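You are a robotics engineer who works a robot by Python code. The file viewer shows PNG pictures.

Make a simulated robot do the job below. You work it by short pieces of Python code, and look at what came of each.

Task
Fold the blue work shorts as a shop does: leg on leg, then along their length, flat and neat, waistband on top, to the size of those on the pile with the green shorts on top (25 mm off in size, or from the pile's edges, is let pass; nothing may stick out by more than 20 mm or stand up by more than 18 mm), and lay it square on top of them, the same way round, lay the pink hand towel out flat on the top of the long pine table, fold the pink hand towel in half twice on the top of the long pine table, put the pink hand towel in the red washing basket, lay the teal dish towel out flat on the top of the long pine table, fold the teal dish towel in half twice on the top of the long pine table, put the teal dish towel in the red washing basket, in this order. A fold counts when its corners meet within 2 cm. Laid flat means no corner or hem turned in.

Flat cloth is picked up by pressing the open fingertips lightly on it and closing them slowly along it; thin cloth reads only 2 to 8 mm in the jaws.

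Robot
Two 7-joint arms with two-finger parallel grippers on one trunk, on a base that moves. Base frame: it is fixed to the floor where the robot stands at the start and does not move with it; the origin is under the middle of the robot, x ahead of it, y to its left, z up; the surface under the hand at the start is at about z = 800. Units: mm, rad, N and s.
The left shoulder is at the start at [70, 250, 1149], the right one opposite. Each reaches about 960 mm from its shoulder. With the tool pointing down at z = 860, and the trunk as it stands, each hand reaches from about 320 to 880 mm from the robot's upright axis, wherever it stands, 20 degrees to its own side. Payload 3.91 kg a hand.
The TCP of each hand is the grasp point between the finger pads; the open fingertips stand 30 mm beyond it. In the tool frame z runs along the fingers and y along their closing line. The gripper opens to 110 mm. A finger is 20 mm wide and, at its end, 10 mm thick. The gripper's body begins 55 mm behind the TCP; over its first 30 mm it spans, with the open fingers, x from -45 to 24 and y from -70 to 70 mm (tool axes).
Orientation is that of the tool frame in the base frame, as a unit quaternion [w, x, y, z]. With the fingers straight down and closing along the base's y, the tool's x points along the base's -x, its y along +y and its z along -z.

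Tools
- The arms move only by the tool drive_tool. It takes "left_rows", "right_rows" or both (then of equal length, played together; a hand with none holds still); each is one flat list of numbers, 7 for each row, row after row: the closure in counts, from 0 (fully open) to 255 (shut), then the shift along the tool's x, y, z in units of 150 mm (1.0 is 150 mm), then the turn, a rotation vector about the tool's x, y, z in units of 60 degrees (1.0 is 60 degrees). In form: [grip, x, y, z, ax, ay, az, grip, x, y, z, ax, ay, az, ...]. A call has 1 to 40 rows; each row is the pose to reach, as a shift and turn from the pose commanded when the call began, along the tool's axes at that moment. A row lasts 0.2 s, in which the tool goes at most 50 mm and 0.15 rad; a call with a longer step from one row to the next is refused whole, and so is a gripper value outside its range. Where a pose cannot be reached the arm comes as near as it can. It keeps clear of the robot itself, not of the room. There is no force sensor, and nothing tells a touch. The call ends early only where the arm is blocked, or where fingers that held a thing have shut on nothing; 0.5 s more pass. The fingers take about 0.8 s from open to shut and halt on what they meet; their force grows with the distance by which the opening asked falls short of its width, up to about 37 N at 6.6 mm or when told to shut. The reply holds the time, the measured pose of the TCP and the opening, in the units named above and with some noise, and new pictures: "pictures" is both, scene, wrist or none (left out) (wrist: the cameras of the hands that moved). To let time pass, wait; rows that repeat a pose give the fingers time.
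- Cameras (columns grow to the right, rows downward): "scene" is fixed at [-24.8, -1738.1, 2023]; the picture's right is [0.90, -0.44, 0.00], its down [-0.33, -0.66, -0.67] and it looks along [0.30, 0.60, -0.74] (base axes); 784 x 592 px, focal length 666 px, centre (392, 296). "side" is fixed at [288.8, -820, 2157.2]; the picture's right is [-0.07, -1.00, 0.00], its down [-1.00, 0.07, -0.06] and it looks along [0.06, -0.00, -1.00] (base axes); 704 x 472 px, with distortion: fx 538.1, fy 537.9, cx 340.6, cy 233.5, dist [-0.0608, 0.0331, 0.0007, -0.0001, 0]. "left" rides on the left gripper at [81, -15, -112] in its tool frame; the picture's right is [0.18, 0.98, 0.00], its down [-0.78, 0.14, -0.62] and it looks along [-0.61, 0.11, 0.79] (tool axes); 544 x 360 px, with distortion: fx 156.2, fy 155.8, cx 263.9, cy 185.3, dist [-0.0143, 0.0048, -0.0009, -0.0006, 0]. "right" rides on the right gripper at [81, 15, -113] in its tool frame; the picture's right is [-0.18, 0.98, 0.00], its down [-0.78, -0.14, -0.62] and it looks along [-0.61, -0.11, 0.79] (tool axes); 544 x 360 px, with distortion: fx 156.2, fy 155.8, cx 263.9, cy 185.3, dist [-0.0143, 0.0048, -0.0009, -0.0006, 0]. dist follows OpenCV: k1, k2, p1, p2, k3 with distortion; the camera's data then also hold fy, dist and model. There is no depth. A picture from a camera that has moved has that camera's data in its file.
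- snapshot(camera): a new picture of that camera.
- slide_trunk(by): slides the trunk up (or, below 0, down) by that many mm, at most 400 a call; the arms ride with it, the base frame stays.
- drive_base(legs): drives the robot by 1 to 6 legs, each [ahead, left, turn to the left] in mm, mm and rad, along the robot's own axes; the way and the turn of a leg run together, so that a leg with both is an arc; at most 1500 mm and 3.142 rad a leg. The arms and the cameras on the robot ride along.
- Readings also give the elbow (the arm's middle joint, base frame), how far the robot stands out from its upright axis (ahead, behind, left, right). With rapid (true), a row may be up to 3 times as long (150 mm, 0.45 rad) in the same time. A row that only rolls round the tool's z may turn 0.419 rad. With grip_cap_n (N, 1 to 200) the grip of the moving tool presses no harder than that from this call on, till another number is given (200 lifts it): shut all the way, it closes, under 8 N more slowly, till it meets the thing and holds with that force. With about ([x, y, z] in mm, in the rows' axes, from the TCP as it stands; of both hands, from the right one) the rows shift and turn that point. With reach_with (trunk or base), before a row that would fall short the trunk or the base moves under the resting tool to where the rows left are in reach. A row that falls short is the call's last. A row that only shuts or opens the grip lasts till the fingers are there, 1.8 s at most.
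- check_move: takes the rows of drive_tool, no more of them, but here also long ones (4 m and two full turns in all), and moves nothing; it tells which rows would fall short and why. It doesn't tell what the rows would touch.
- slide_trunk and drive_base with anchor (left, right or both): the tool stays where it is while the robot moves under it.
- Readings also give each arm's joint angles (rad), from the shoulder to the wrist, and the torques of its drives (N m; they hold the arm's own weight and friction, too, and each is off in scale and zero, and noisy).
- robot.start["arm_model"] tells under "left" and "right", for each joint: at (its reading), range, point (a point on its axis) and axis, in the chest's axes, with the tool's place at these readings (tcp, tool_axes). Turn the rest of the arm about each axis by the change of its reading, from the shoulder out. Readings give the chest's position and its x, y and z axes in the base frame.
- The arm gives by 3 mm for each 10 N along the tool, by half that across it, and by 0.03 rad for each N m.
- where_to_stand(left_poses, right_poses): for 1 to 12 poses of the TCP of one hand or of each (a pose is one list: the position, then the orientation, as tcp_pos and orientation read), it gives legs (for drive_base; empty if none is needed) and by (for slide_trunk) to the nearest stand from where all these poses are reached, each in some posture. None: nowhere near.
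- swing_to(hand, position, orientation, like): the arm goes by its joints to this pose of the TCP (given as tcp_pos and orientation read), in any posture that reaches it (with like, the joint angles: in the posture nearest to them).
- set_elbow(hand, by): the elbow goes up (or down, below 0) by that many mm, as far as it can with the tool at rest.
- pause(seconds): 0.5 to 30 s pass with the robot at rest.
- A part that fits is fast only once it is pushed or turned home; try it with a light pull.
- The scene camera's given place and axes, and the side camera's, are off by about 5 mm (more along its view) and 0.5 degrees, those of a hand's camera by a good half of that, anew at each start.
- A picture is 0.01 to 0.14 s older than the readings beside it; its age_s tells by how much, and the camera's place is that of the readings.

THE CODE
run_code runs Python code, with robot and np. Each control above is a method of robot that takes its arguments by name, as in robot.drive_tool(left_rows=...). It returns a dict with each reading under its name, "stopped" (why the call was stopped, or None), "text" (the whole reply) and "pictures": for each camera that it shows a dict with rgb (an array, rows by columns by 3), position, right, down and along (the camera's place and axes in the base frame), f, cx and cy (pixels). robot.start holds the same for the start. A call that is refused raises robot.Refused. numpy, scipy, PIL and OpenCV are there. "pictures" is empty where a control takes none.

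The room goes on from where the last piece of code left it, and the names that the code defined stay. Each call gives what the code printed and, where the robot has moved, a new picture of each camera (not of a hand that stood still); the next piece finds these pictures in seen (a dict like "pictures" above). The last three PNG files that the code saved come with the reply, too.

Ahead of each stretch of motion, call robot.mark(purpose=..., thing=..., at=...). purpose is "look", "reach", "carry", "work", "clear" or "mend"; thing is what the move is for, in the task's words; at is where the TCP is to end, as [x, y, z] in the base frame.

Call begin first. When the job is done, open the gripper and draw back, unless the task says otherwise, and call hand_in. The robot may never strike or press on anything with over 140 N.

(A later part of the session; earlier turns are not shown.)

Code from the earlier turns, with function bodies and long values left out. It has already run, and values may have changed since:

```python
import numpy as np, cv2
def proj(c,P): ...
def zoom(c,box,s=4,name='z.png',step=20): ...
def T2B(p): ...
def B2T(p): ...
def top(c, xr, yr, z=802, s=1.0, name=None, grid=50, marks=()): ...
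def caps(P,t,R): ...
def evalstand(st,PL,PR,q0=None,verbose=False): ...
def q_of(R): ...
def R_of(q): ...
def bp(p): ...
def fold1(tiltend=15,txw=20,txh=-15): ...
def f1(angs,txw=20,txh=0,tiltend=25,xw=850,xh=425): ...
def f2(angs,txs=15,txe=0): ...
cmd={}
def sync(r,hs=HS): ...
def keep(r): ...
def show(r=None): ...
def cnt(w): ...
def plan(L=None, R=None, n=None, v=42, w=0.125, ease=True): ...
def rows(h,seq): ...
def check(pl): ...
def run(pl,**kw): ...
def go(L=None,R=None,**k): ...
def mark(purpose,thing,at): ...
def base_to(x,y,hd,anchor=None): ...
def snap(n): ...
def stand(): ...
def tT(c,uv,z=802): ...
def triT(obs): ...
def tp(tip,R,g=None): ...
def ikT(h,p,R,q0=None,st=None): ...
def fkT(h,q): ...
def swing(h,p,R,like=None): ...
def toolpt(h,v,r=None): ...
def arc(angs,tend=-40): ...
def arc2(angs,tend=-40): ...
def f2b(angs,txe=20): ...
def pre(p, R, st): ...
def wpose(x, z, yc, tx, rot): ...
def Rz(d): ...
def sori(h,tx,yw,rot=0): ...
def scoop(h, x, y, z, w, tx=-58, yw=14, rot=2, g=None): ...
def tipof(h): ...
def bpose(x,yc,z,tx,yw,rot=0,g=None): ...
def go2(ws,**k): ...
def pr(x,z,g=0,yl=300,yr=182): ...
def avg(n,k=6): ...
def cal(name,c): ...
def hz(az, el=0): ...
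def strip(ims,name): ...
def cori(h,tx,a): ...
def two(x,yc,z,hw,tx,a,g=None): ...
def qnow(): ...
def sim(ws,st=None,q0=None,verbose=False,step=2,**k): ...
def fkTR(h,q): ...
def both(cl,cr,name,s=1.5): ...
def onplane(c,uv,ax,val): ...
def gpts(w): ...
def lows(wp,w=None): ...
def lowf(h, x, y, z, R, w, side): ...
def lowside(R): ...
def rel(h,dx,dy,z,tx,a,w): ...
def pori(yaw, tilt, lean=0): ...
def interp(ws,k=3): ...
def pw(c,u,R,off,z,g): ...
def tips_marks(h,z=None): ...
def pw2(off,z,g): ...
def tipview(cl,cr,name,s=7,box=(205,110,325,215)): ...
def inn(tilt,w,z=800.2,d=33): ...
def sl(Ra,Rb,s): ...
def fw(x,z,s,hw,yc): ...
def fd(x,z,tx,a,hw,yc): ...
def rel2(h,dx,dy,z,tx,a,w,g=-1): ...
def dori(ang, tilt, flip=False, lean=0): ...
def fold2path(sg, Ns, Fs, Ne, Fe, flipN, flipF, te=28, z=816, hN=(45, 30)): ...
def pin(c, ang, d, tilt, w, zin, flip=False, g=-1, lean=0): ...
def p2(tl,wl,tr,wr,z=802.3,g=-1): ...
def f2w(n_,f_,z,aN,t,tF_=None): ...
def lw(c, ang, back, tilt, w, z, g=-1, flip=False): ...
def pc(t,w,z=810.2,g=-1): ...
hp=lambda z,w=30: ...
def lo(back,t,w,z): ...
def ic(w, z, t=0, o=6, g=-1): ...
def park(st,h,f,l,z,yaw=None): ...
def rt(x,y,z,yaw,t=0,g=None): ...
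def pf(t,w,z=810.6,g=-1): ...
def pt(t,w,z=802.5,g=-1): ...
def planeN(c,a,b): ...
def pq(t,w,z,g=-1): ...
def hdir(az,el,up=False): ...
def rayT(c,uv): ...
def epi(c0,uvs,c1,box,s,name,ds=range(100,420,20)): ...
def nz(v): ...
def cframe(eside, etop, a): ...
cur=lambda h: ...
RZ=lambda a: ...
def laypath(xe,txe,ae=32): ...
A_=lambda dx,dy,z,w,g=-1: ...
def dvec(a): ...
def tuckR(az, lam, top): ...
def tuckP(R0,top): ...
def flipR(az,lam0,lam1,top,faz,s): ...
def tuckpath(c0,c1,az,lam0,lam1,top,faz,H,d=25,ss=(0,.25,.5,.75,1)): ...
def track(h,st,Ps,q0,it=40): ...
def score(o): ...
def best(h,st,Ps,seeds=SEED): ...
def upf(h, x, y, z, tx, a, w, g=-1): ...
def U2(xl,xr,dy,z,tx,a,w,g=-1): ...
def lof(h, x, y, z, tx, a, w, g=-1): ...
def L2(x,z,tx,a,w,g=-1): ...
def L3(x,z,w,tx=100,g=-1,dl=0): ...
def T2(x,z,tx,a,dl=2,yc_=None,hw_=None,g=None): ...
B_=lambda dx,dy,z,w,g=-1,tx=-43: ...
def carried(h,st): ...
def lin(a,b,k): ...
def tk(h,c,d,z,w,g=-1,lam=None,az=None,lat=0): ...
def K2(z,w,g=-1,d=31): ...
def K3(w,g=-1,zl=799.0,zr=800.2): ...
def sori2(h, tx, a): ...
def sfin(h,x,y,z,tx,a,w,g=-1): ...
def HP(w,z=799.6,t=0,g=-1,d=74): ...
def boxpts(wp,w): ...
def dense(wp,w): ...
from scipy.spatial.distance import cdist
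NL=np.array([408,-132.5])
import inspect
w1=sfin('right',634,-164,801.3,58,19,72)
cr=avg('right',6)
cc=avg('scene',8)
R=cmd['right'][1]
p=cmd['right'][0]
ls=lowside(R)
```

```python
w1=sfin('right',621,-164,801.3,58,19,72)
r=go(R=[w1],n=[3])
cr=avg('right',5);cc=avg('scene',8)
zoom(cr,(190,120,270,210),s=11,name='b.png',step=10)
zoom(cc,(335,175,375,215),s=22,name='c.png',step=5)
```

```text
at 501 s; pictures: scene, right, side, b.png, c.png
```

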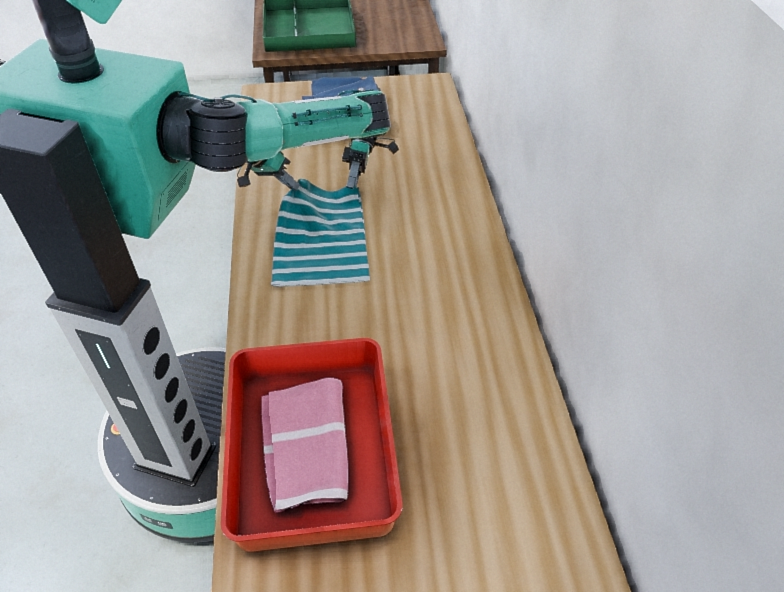

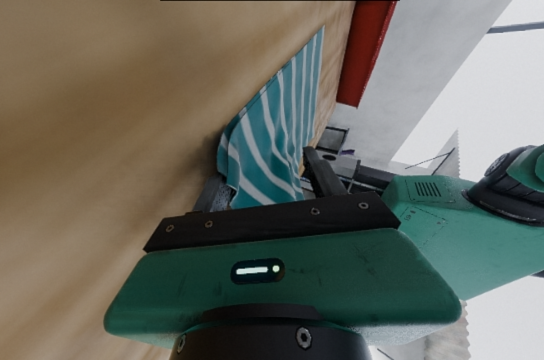

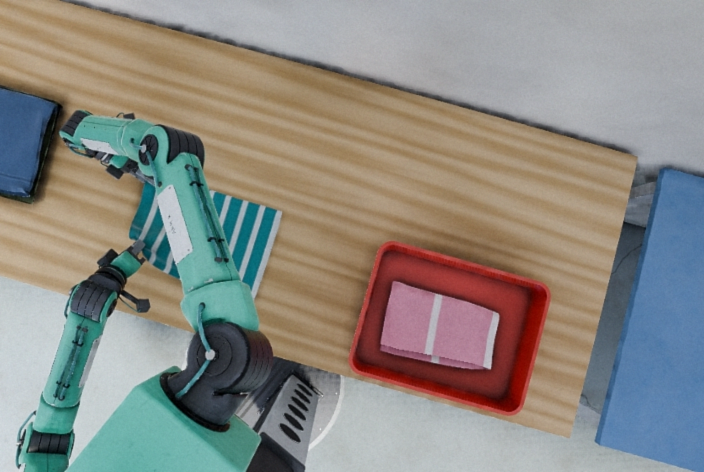

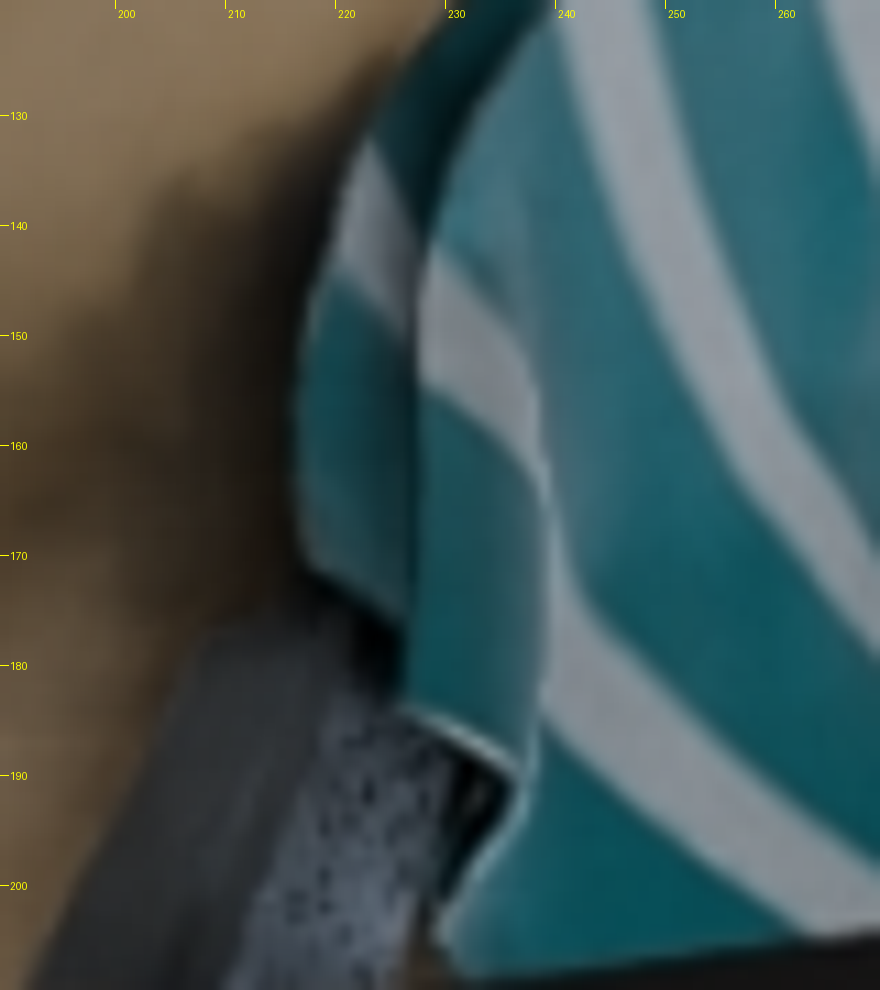

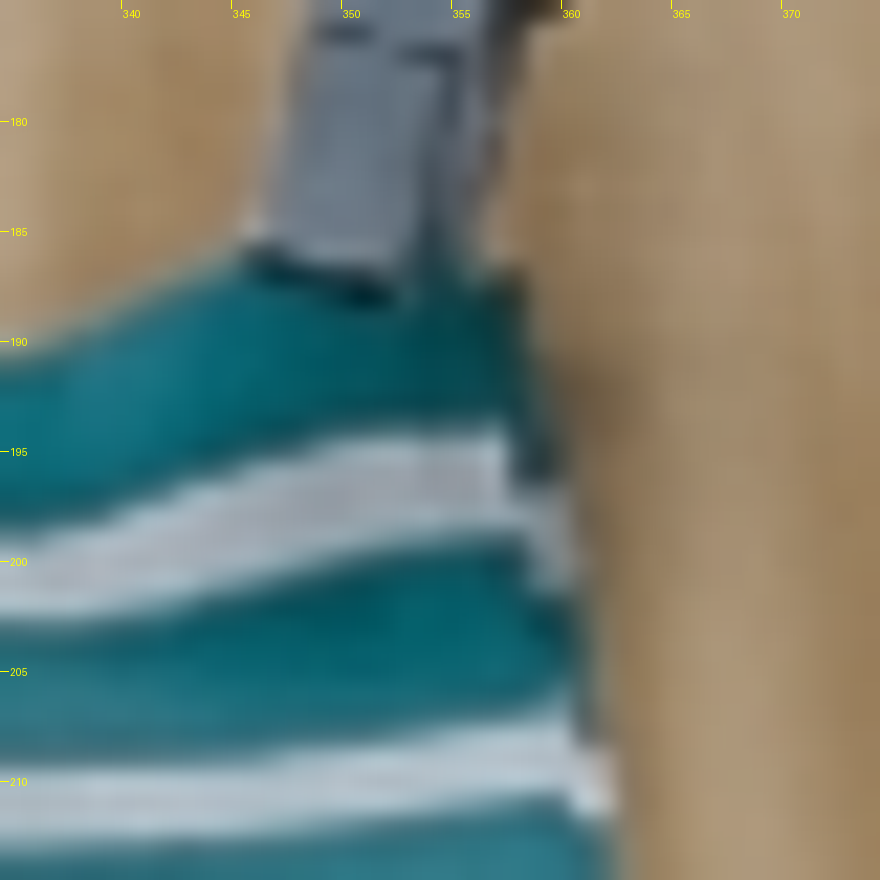

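```python
for a,b in [((217,170),(358.2,186.8)),((226.5,184),(355.8,185.8)),((220,143.5),(360.2,196.7)),((227.7,154),(357.5,194)),((223,132),(361.2,201.2)),((229,142),(358.3,198.7))]:
    print(triT([(cr,a),(cc,b)]))
for uv in [(217,170),(226.5,184),(237,190.5)]:
    print(uv,[tT(cr,uv,z).round(0) for z in (816,820,824,828)])
R=cmd['right'][1];p=cmd['right'][0]
def tl(P,h='right'): return (cmd[h][1].T@(np.array(P)-cmd[h][0])).round(1)
for a,b in [((217,170),(358.2,186.8)),((226.5,184),(355.8,185.8)),((220,143.5),(360.2,196.7)),((227.7,154),(357.5,194))]:
    print(tl(triT([(cr,a),(cc,b)])[0]))
```

```text
(array([ 651.1, -140.4,  823.1]), [array([-0.2, -0.5]), array([-0.1, -0.1])])
(array([ 642.2, -138.1,  828.9]), [array([-1.9, -4.2]), array([-1., -1.])])
(array([ 653.6, -166. ,  807.7]), [array([-0.4, -0.9]), array([-0.3, -0.1])])
(array([ 646.2, -162.6,  815.7]), [array([-0.5, -1.2]), array([-0.3, -0.2])])
(array([ 654.9, -179.3,  801.9]), [array([-0.4, -1. ]), array([-0.3, -0.1])])
(array([ 647.3, -175.5,  808.7]), [array([-0.3, -0.8]), array([-0.2, -0.1])])
(217, 170) [array([ 643., -144.,  816.]), array([ 647., -142.,  820.]), array([ 651., -140.,  824.]), array([ 656., -138.,  828.])]
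(226.5, 184) [array([ 620., -144.,  816.]), array([ 625., -142.,  820.]), array([ 630., -140.,  824.]), array([ 636., -138.,  828.])]
(237, 190.5) [array([ 597., -150.,  816.]), array([ 603., -148.,  820.]), array([ 609., -146.,  824.]), array([ 615., -143.,  828.])]
[ 19.9 -38.7  -4.5]
[  9.9 -35.   -6.4]
[ 32.  -38.2  22.9]
[ 22.7 -33.2  18.6]
at 501 s; pictures: none, as the robot has not moved
```

```python
ws=[sfin('right',617,-164,801.3,53,21,50),sfin('right',613,-164,801.3,46,24,25),sfin('right',613,-164,801.5,43,25,13)]
for w in ws: print(lows(w))
r=go(R=ws,n=[4,4,2],grip_cap_n=15)
cr=avg('right',5);cc=avg('scene',6)
zoom(cr,(210,110,310,210),s=9,name='b.png',step=10)
zoom(cc,(325,170,375,215),s=18,name='c.png',step=5)
print(qnow())
```

```text
[801.3, 816.5, 848.3]
[801.3, 815.7, 842.0]
[801.5, 815.7, 839.6]
{'left': array([ 0.555,  0.038, -1.204,  1.761,  0.403, -1.288,  1.068]), 'right': array([ 1.222,  0.613, -1.895,  0.993, -1.093,  1.716,  1.641])}
at 504 s; pictures: scene, right, side, b.png, c.png
```

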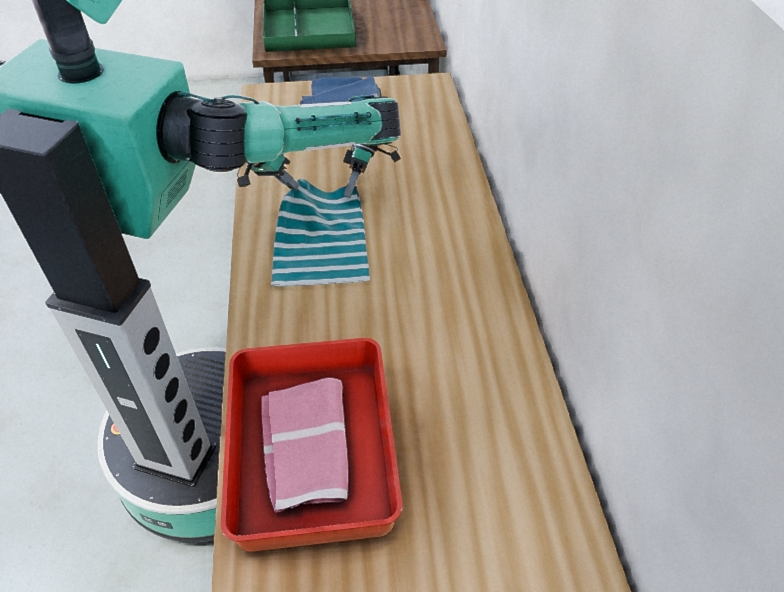

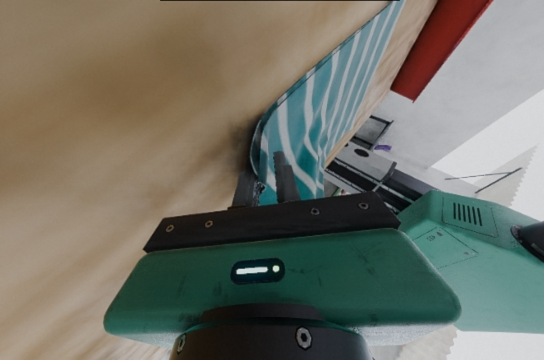

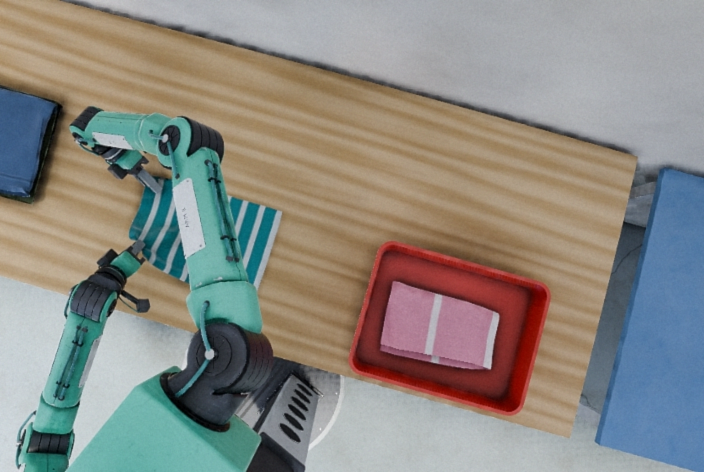

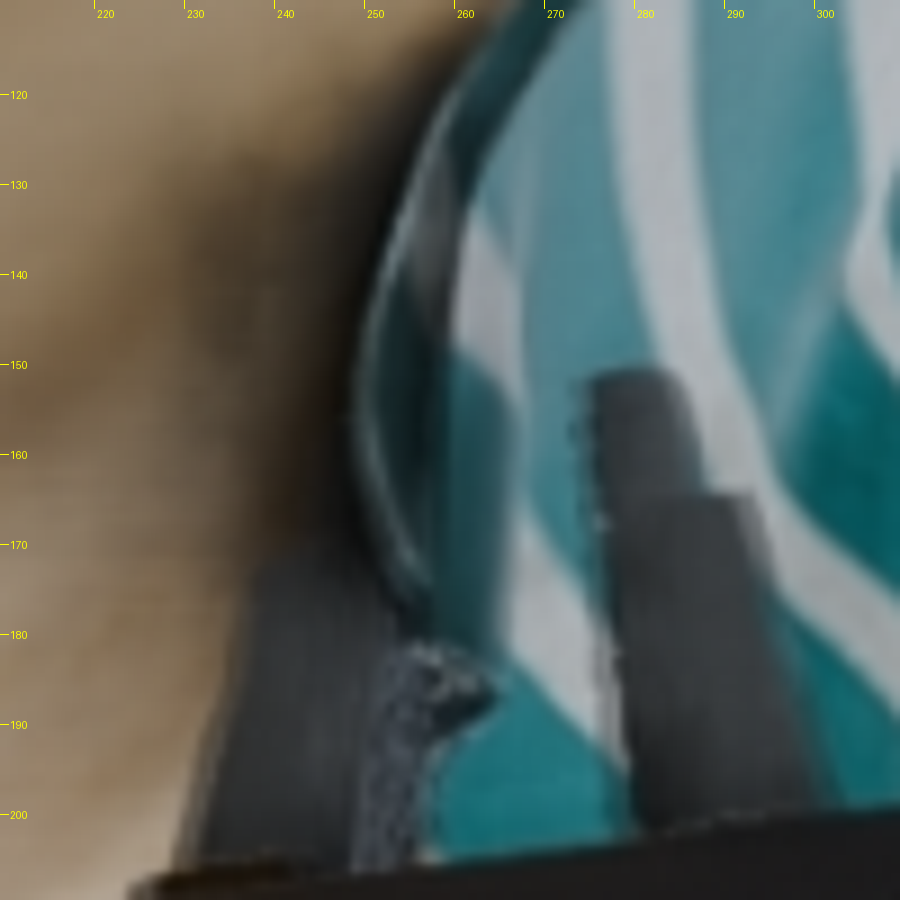

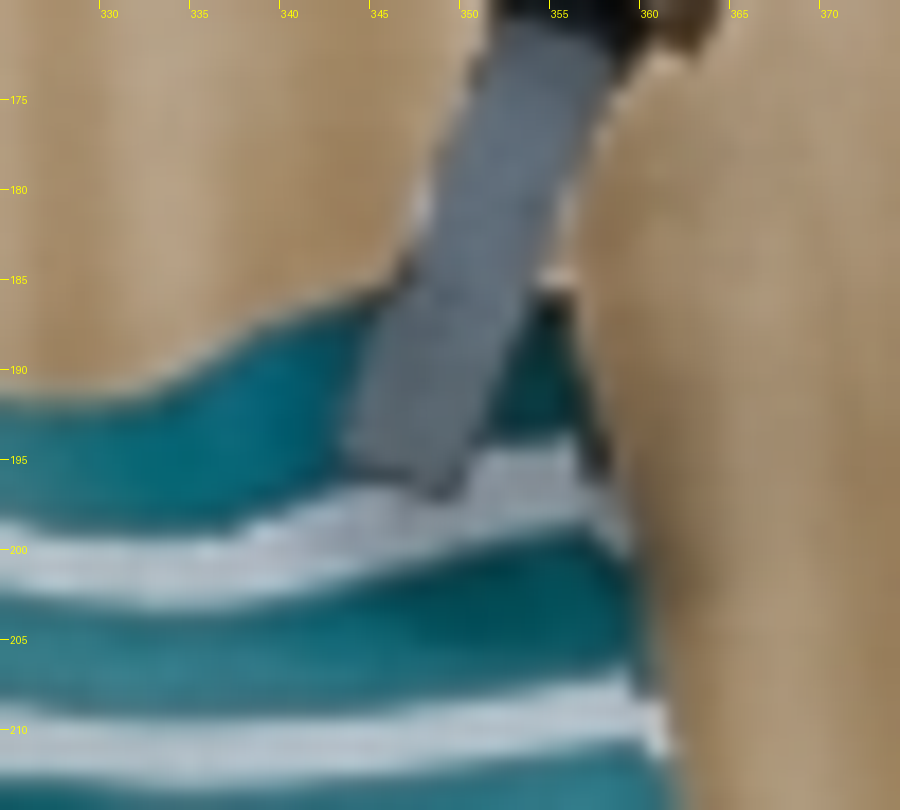

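```python
w=sfin('right',613,-164,801.8,43,25,3,g=0)
print(lows(w,3))
r=go(R=[w,w],n=[2,3],grip_cap_n=15)
print(r['text'][:600])
cr=avg('right',5);cc=avg('scene',6);cs=avg('side',5);cl=avg('left',3)
zoom(cr,(210,110,310,210),s=9,name='b.png',step=10)
top(cs,(330,730),(-560,-60),z=802,s=2,name='a.png')
zoom(cc,(260,160,390,290),s=7,name='c.png',step=10)
```

```text
[801.8, 812.6, 836.5]
time_s: 505.3
left_tcp_pos: [369.7, -331.4, 901.2]
left_orientation: [0.262, -0.259, 0.916, -0.158]
left_gripper_width: 3.1
left_joint angles: [0.555, 0.038, -1.204, 1.763, 0.403, -1.29, 1.07]
left_joint torques: [14.26, -7.9, 3.86, 8.72, -0.62, 0.88, -0.08]
left_elbow: [-54.9, -134.9, 955.9]
right_tcp_pos: [541.5, -345.3, 832.7]
right_orientation: [0.318, 0.881, -0.232, -0.261]
right_gripper_width: 2.8
right_joint angles: [1.215, 0.6, -1.89, 0.97, -1.091, 1.712, 1.63]
right_joint torques: [24.29, 4.92, 6.99, 1.63, 0.15, 0.45, 0.13]
right_elbow: [529.9, -544.9, 1167.9]
right joints allow a tur
at 505 s; pictures: scene, right, side, b.png, a.png, c.png
```

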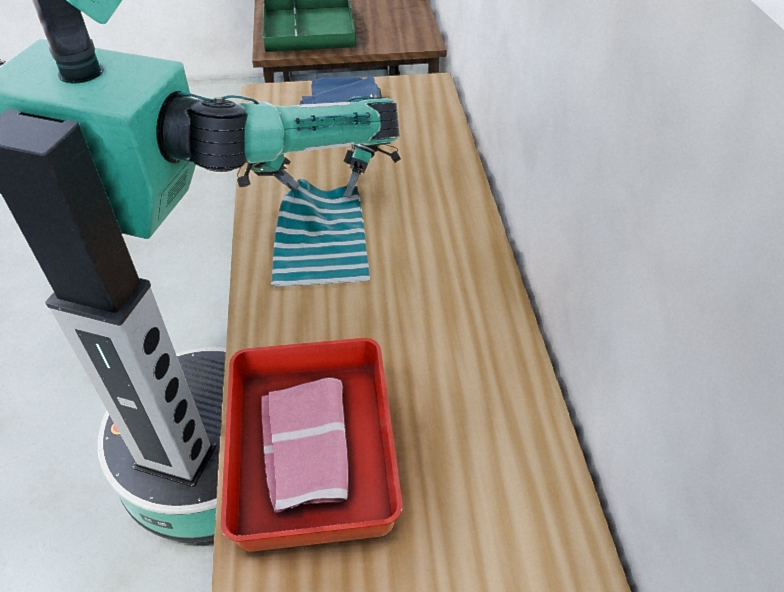

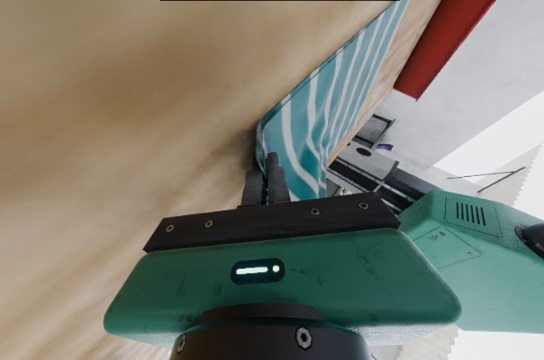

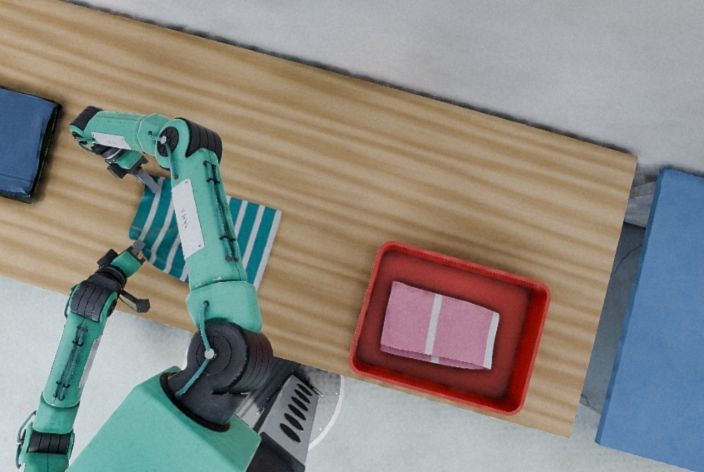

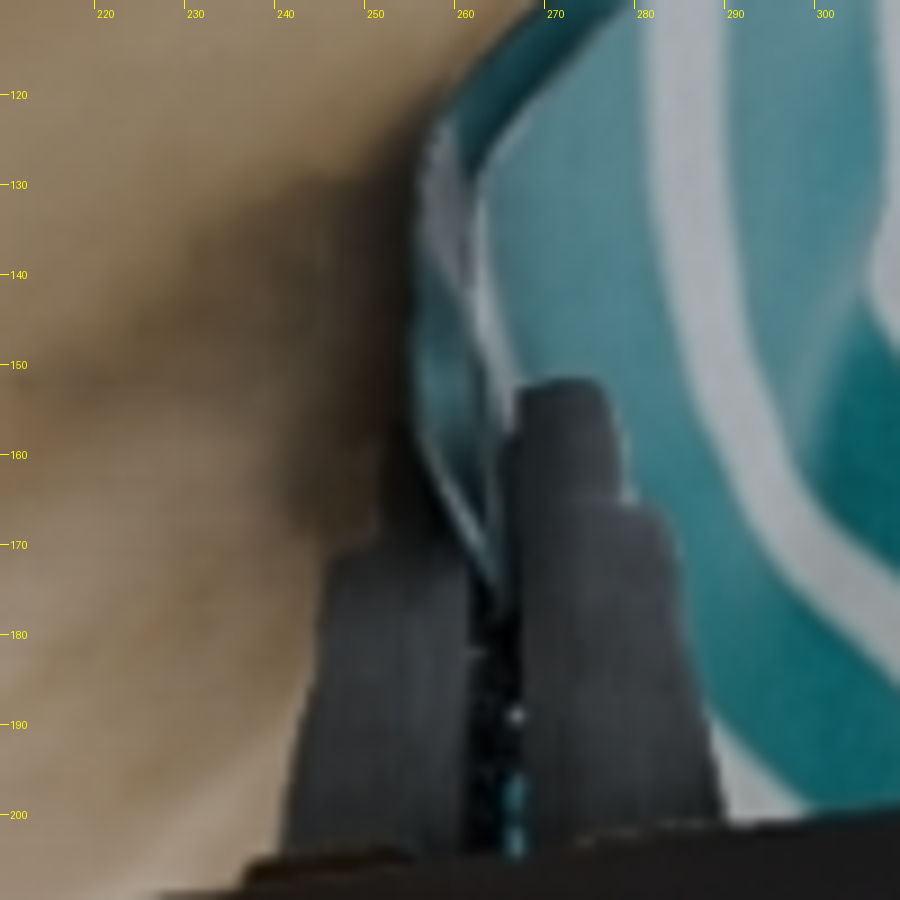

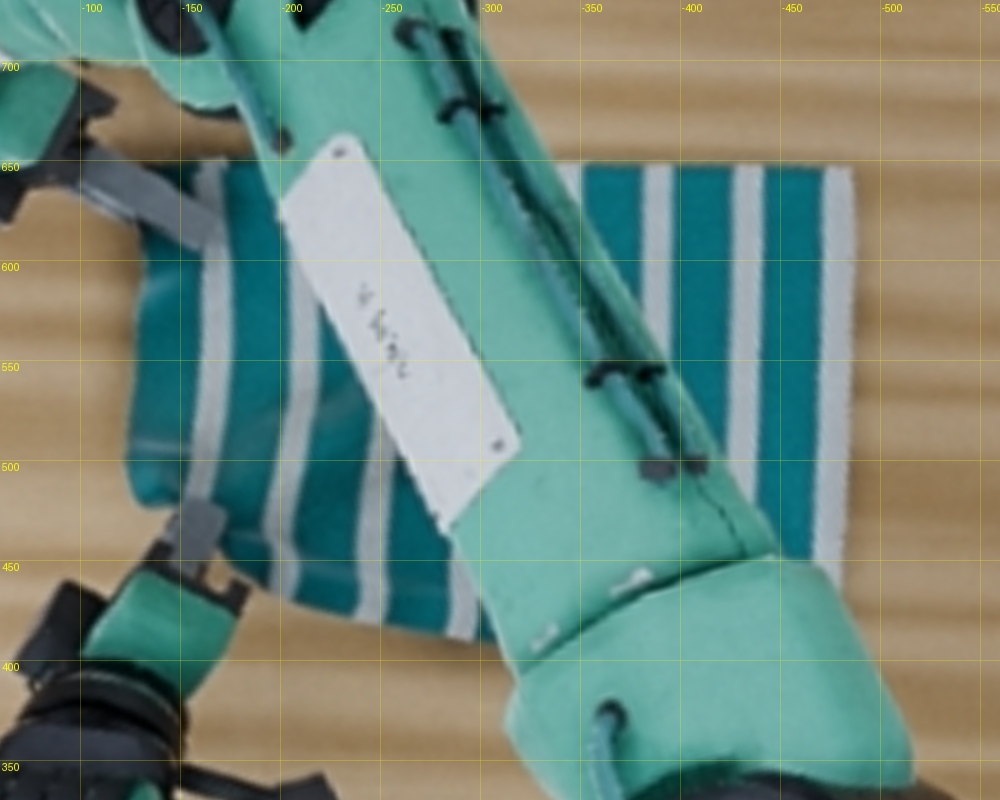

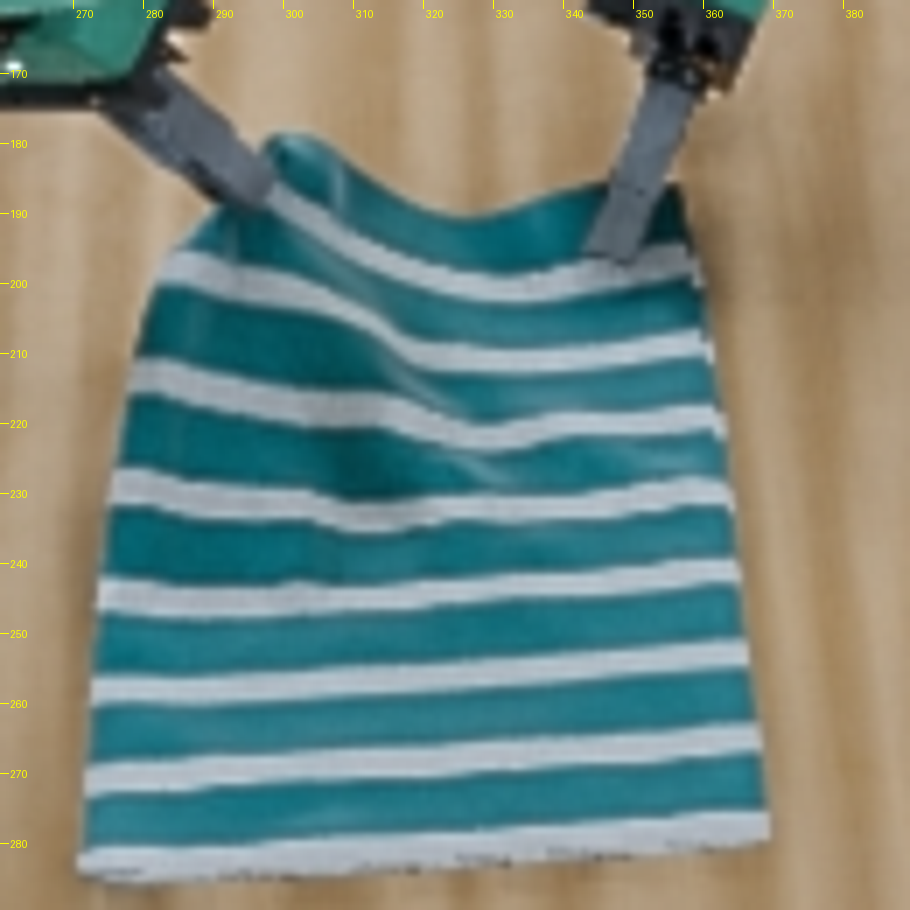

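```python
print(NL)
Rw=sfin('right',619,-164,803,43,25,3,g=None)
def HQ(w,z,t,d,g=-1,lean=0): return pin(NL,135,d,t,w,z,g=g,lean=lean)
for lean in (0,12):
  for t in (0,8):
    ws=[(HQ(3,820,t,72,None,lean),Rw),(HQ(3,801.5,0,84,None,lean),Rw),(HQ(30,800.3,0,80,-1,lean),Rw),(HQ(64,800.3,0,76,-1,lean),Rw)]
    print(lean,t,sim(ws,n=[8,3,4,4]))
    pl=plan([w[0] for w in ws],[w[1] for w in ws],n=[8,3,4,4])
    r=robot.check_move(**{h+'_rows':rows(h,s[:40]) for h,s in pl.items()});print(r['text'][:300])
    print([round(cdist(dense(a,a[2] or 3),dense(b,3)),0) for a,b in ws])
```

```text
[ 408.  -132.5]
0 0 (0, 116, np.float64(0.22), 185)
every row is in reach
Traceback (most recent call last):
  File "code236", line 11, in <module>
    print([round(cdist(dense(a,a[2] or 3),dense(b,3)),0) for a,b in ws])
           ~~~~~^^^^^^^^^^^^^^^^^^^^^^^^^^^^^^^^^^^^^^^^
TypeError: type numpy.ndarray doesn't define __round__ method
at 505 s; pictures: scene, side
```

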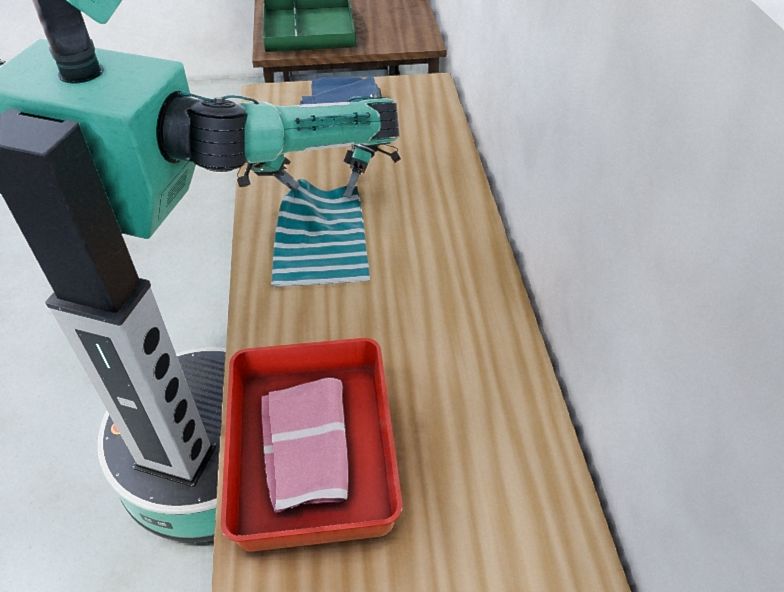

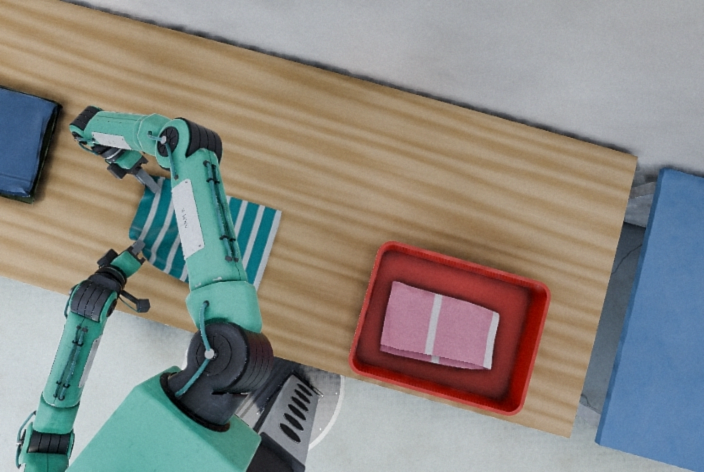

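```python
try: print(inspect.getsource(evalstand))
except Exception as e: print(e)
for lean in (0,12):
  for t in (0,8):
    ws=[(HQ(3,820,t,72,None,lean),Rw),(HQ(3,801.5,0,84,None,lean),Rw),(HQ(30,800.3,0,80,-1,lean),Rw),(HQ(64,800.3,0,76,-1,lean),Rw)]
    print(lean,t,sim(ws,n=[8,3,4,4]))
    print([round(float(cdist(dense(a,a[2] or 3),dense(b,3)).min())) for a,b in ws])
# then the under-edge pose for the left hand
for x in (520,480,430):
    for a in (0,10,20):
        wl=sfin('left',x,-165,801.3,58,a,72)
        wr=tp((622,-185,880),sori2('right',43,25))
        print(x,a,sim([(wl,wr)],n=[10]),round(float(cdist(dense(wl,72),dense(wr,3)).min())),lows(wl))
```

```text
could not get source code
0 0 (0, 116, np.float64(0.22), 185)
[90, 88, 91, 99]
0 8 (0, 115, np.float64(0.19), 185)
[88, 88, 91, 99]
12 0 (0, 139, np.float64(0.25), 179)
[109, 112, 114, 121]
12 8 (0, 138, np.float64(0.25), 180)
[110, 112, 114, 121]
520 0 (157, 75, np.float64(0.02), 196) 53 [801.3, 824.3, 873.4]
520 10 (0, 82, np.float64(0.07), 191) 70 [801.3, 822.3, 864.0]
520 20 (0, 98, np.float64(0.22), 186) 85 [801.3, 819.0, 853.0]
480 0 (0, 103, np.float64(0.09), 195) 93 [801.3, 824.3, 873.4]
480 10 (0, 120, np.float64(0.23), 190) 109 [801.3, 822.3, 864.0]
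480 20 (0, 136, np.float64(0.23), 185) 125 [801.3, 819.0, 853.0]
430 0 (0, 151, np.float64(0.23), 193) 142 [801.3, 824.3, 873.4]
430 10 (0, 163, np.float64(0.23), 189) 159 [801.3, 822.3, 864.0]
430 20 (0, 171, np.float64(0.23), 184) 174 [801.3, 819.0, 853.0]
at 505 s; pictures: none, as the robot has not moved
```

```python
mark('work','teal dish towel',(460,-185,832))
r=go2([(HQ(3,822,6,72,None,5),Rw)],n=[9])
cl=avg('left',4);cc=avg('scene',6);cs=avg('side',5)
zoom(cl,(200,80,340,210),s=7,name='b.png',step=10)
top(cs,(330,730),(-560,-60),z=802,s=2,name='a.png')
zoom(cc,(260,160,390,290),s=7,name='c.png',step=10)
```

```text
at 508 s; pictures: scene, right, left, side, b.png, a.png, c.png
```

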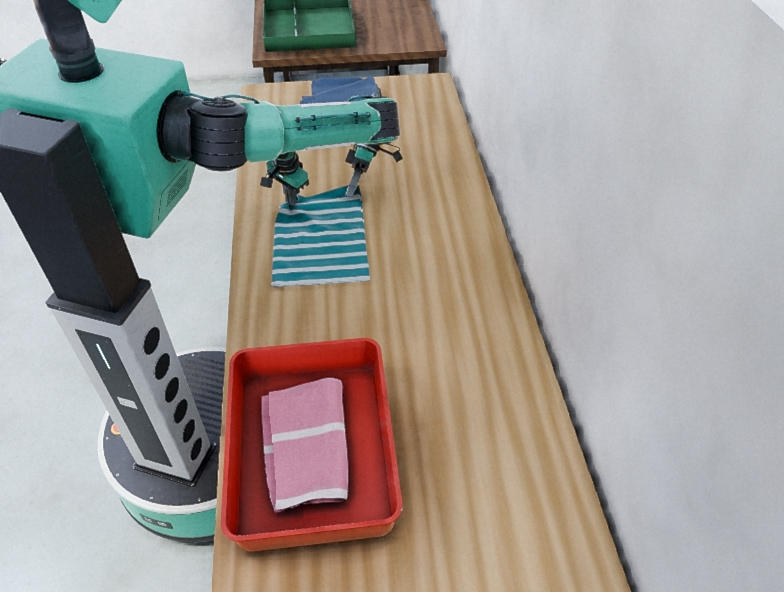

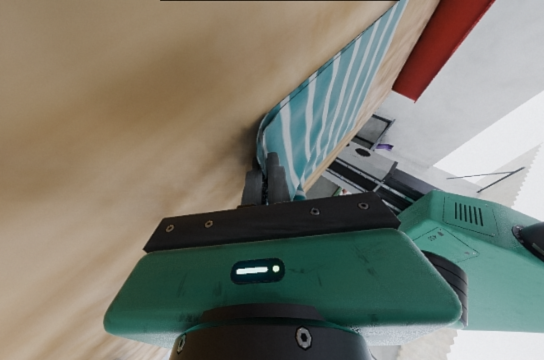

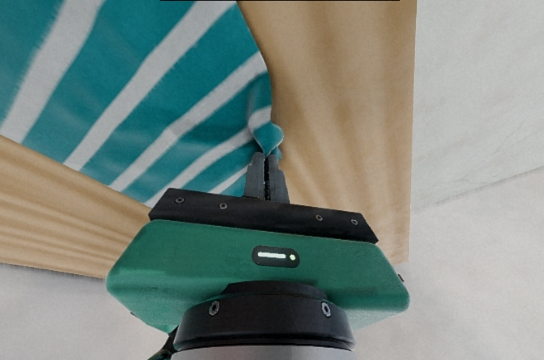

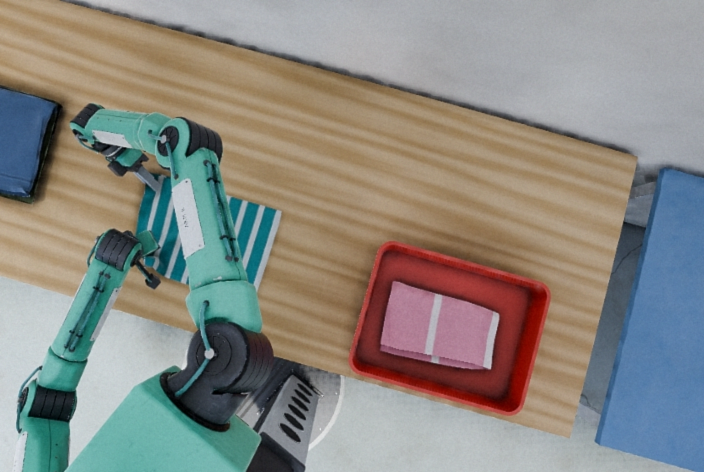

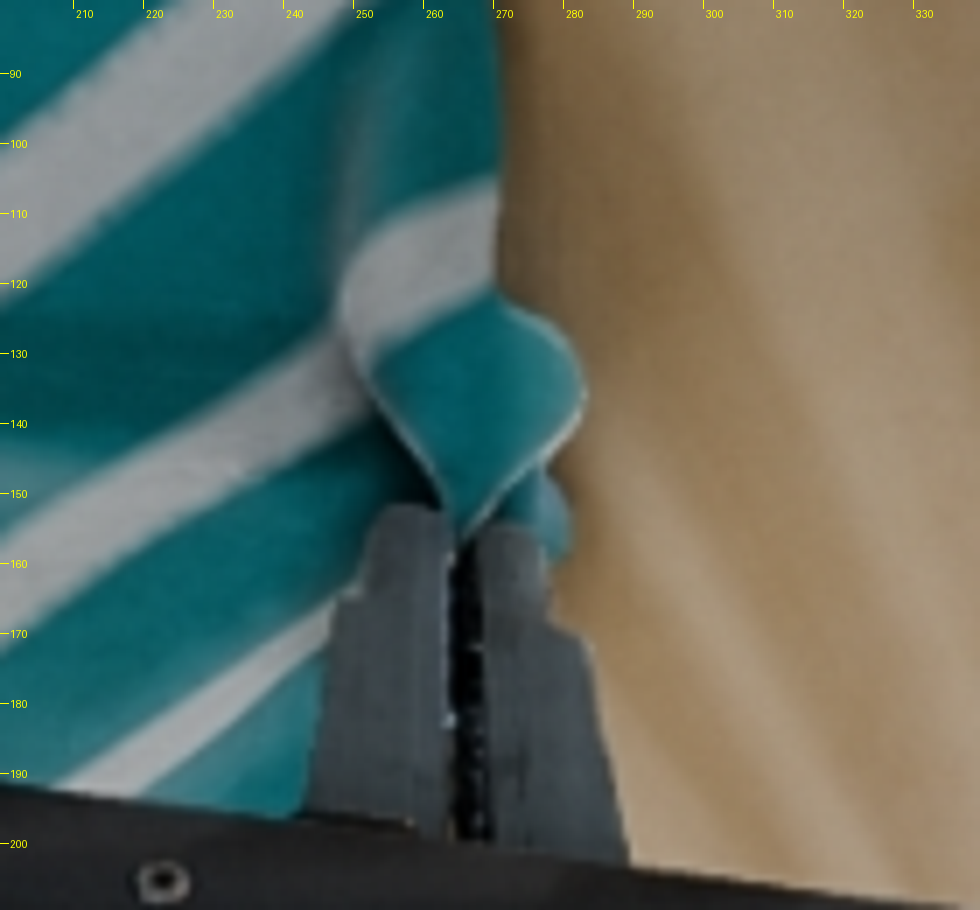

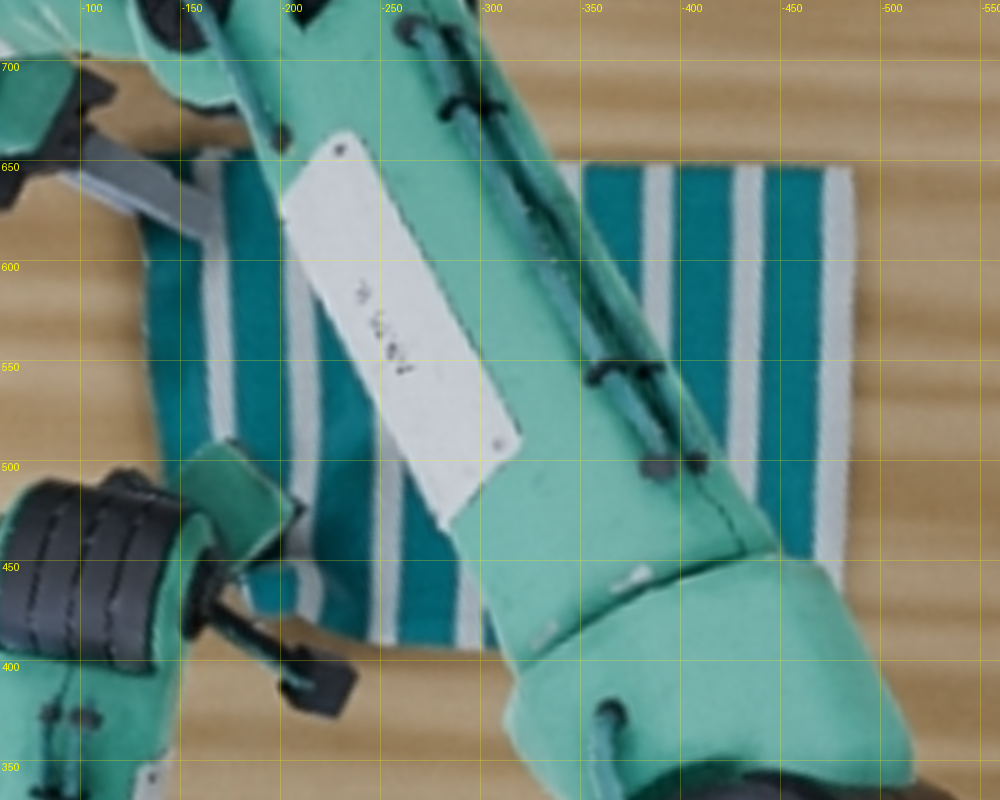

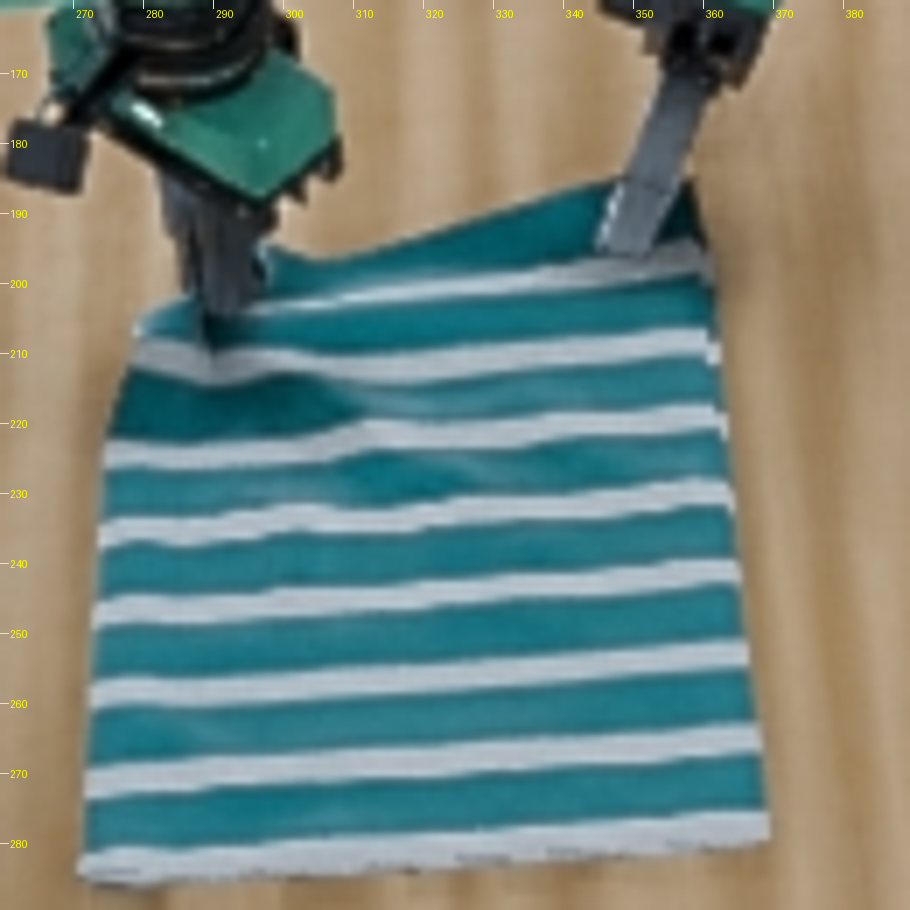

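```python
ws=[HQ(3,805,3,75,None,3),HQ(14,801.5,0,74,-1,0),HQ(30,800.4,0,72,-1,0),HQ(60,800.3,0,70,-1,0)]
r=go(L=ws,n=[3,3,3,5])
cl=avg('left',4);cc=avg('scene',6)
zoom(cl,(170,60,380,220),s=5,name='b.png',step=10)
zoom(cc,(260,160,390,290),s=7,name='c.png',step=10)
print(r['left_tcp_pos'],r['left_gripper_width'],cmd['left'][0])
```

```text
[357.8, -297.0, 831.2] 59.8 [ 436.28427125 -160.78427125  830.3       ]
at 511 s; pictures: scene, left, side, b.png, c.png
```

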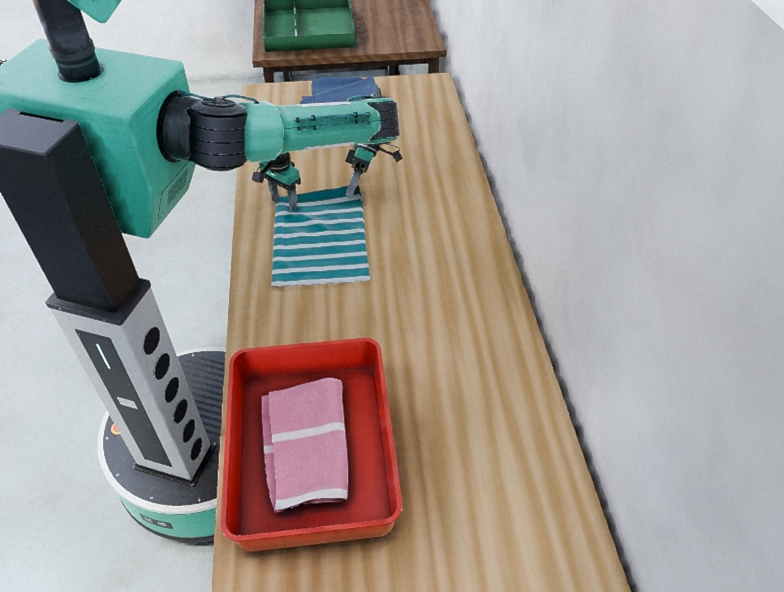

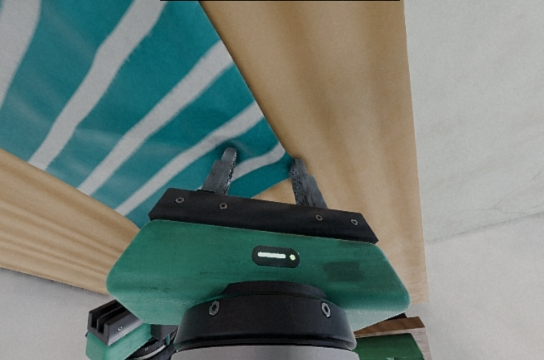

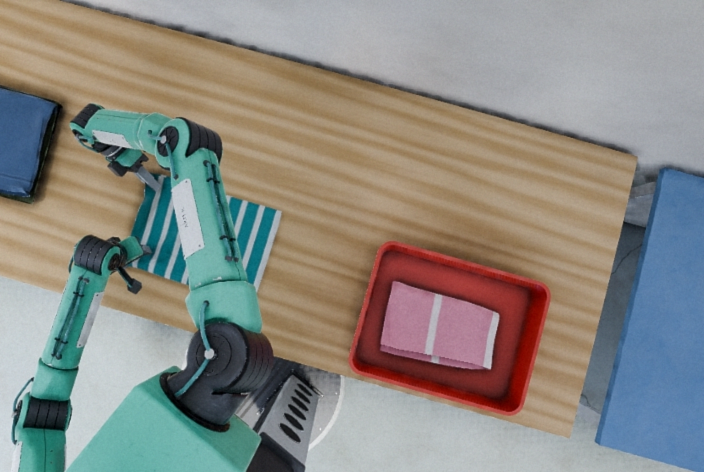

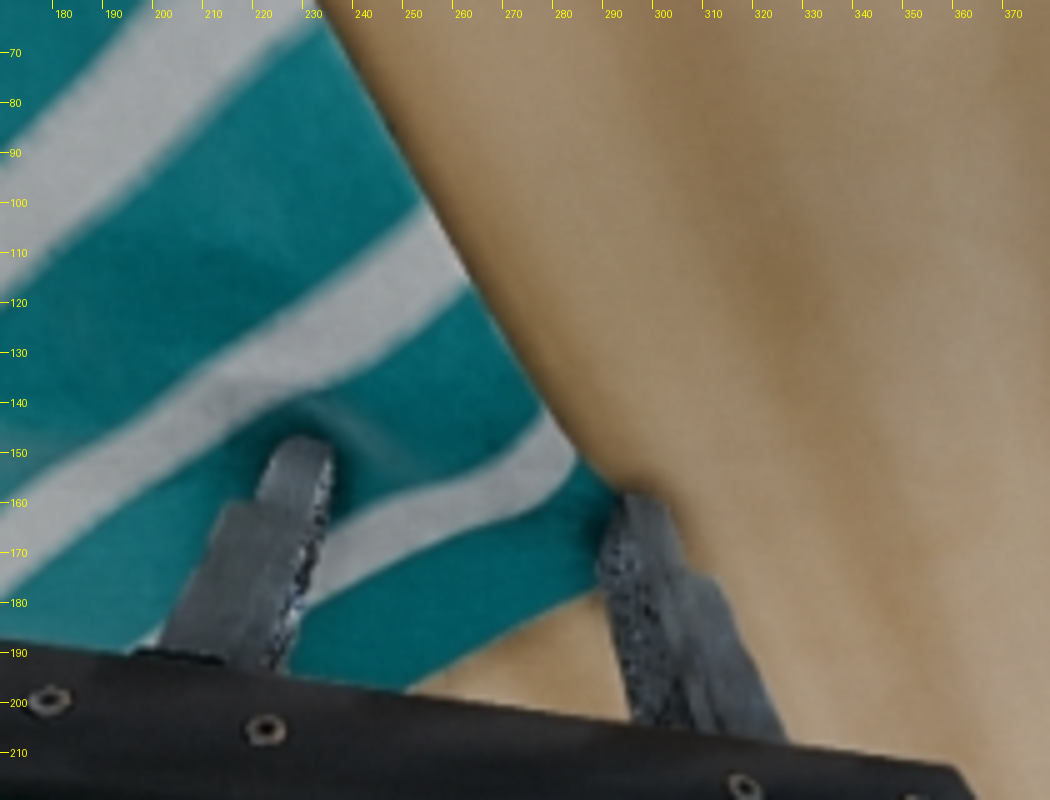

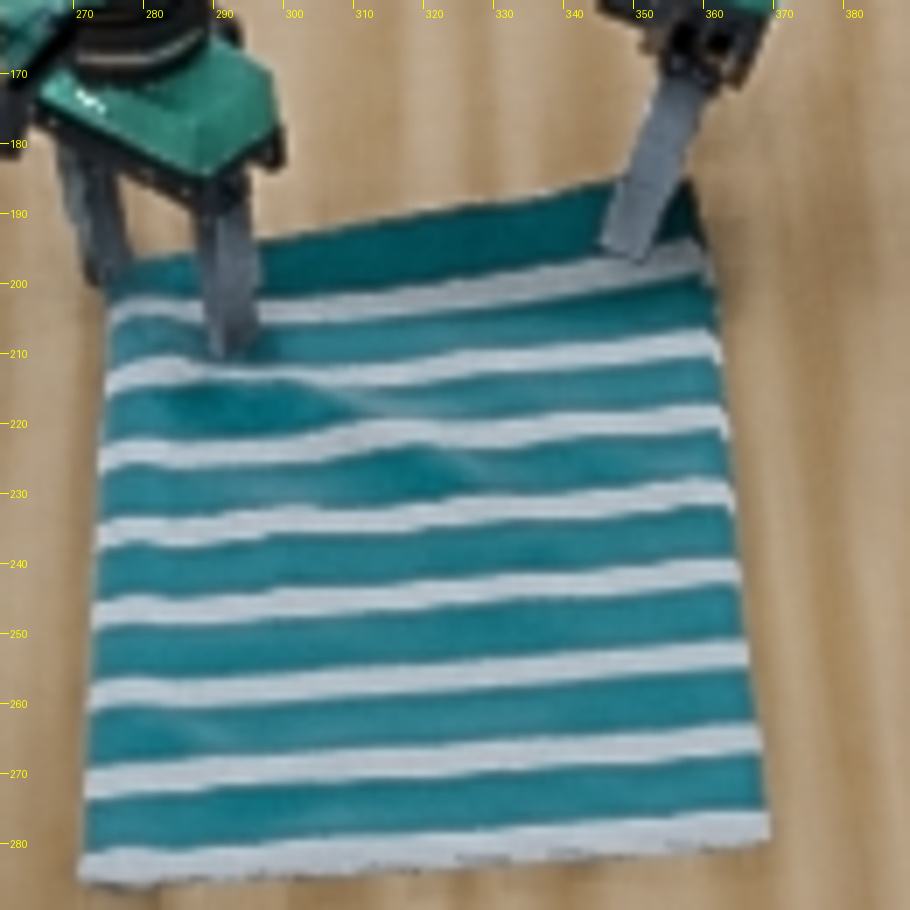

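```python
Rup=tp((603,-200,878),sori2('right',43,25))
L1=HQ(64,815,-6,68,-1,2)
L2=sfin('left',505,-108,812,57,18,72)
ws=[(L1,cur('right')),(L2,Rup)]
print(sim(ws,n=[3,12]),[round(float(cdist(dense(a,a[2] or 3),dense(b,3)).min())) for a,b in ws])
pl=plan([w[0] for w in ws],[w[1] for w in ws],n=[3,12])
print([lows(x,72) for x in pl['left']])
mark('reach','teal dish towel',(430,-160,830))
r=go2(ws,n=[3,12])
cl=avg('left',4);cc=avg('scene',6);cs=avg('side',5)
zoom(cl,(0,0,544,360),s=2,name='b.png',step=40)
top(cs,(330,730),(-560,-60),z=802,s=2,name='a.png')
zoom(cc,(260,160,390,290),s=7,name='c.png',step=10)
```

```text
(0, 102, np.float64(0.22), 208) [112, 83]
[[802.8, 886.7, 922.0], [805.1, 887.7, 923.4], [806.8, 888.1, 924.0], [806.6, 885.1, 924.0], [806.6, 881.7, 923.0], [806.6, 877.9, 921.2], [806.8, 873.8, 918.4], [807.1, 869.3, 914.7], [807.5, 864.5, 910.2], [808.1, 859.5, 904.9], [808.7, 854.3, 898.7], [809.4, 848.9, 891.8], [810.2, 843.3, 884.3], [811.1, 837.6, 876.0], [812.0, 831.9, 867.2]]
at 515 s; pictures: scene, right, left, side, b.png, a.png, c.png
```

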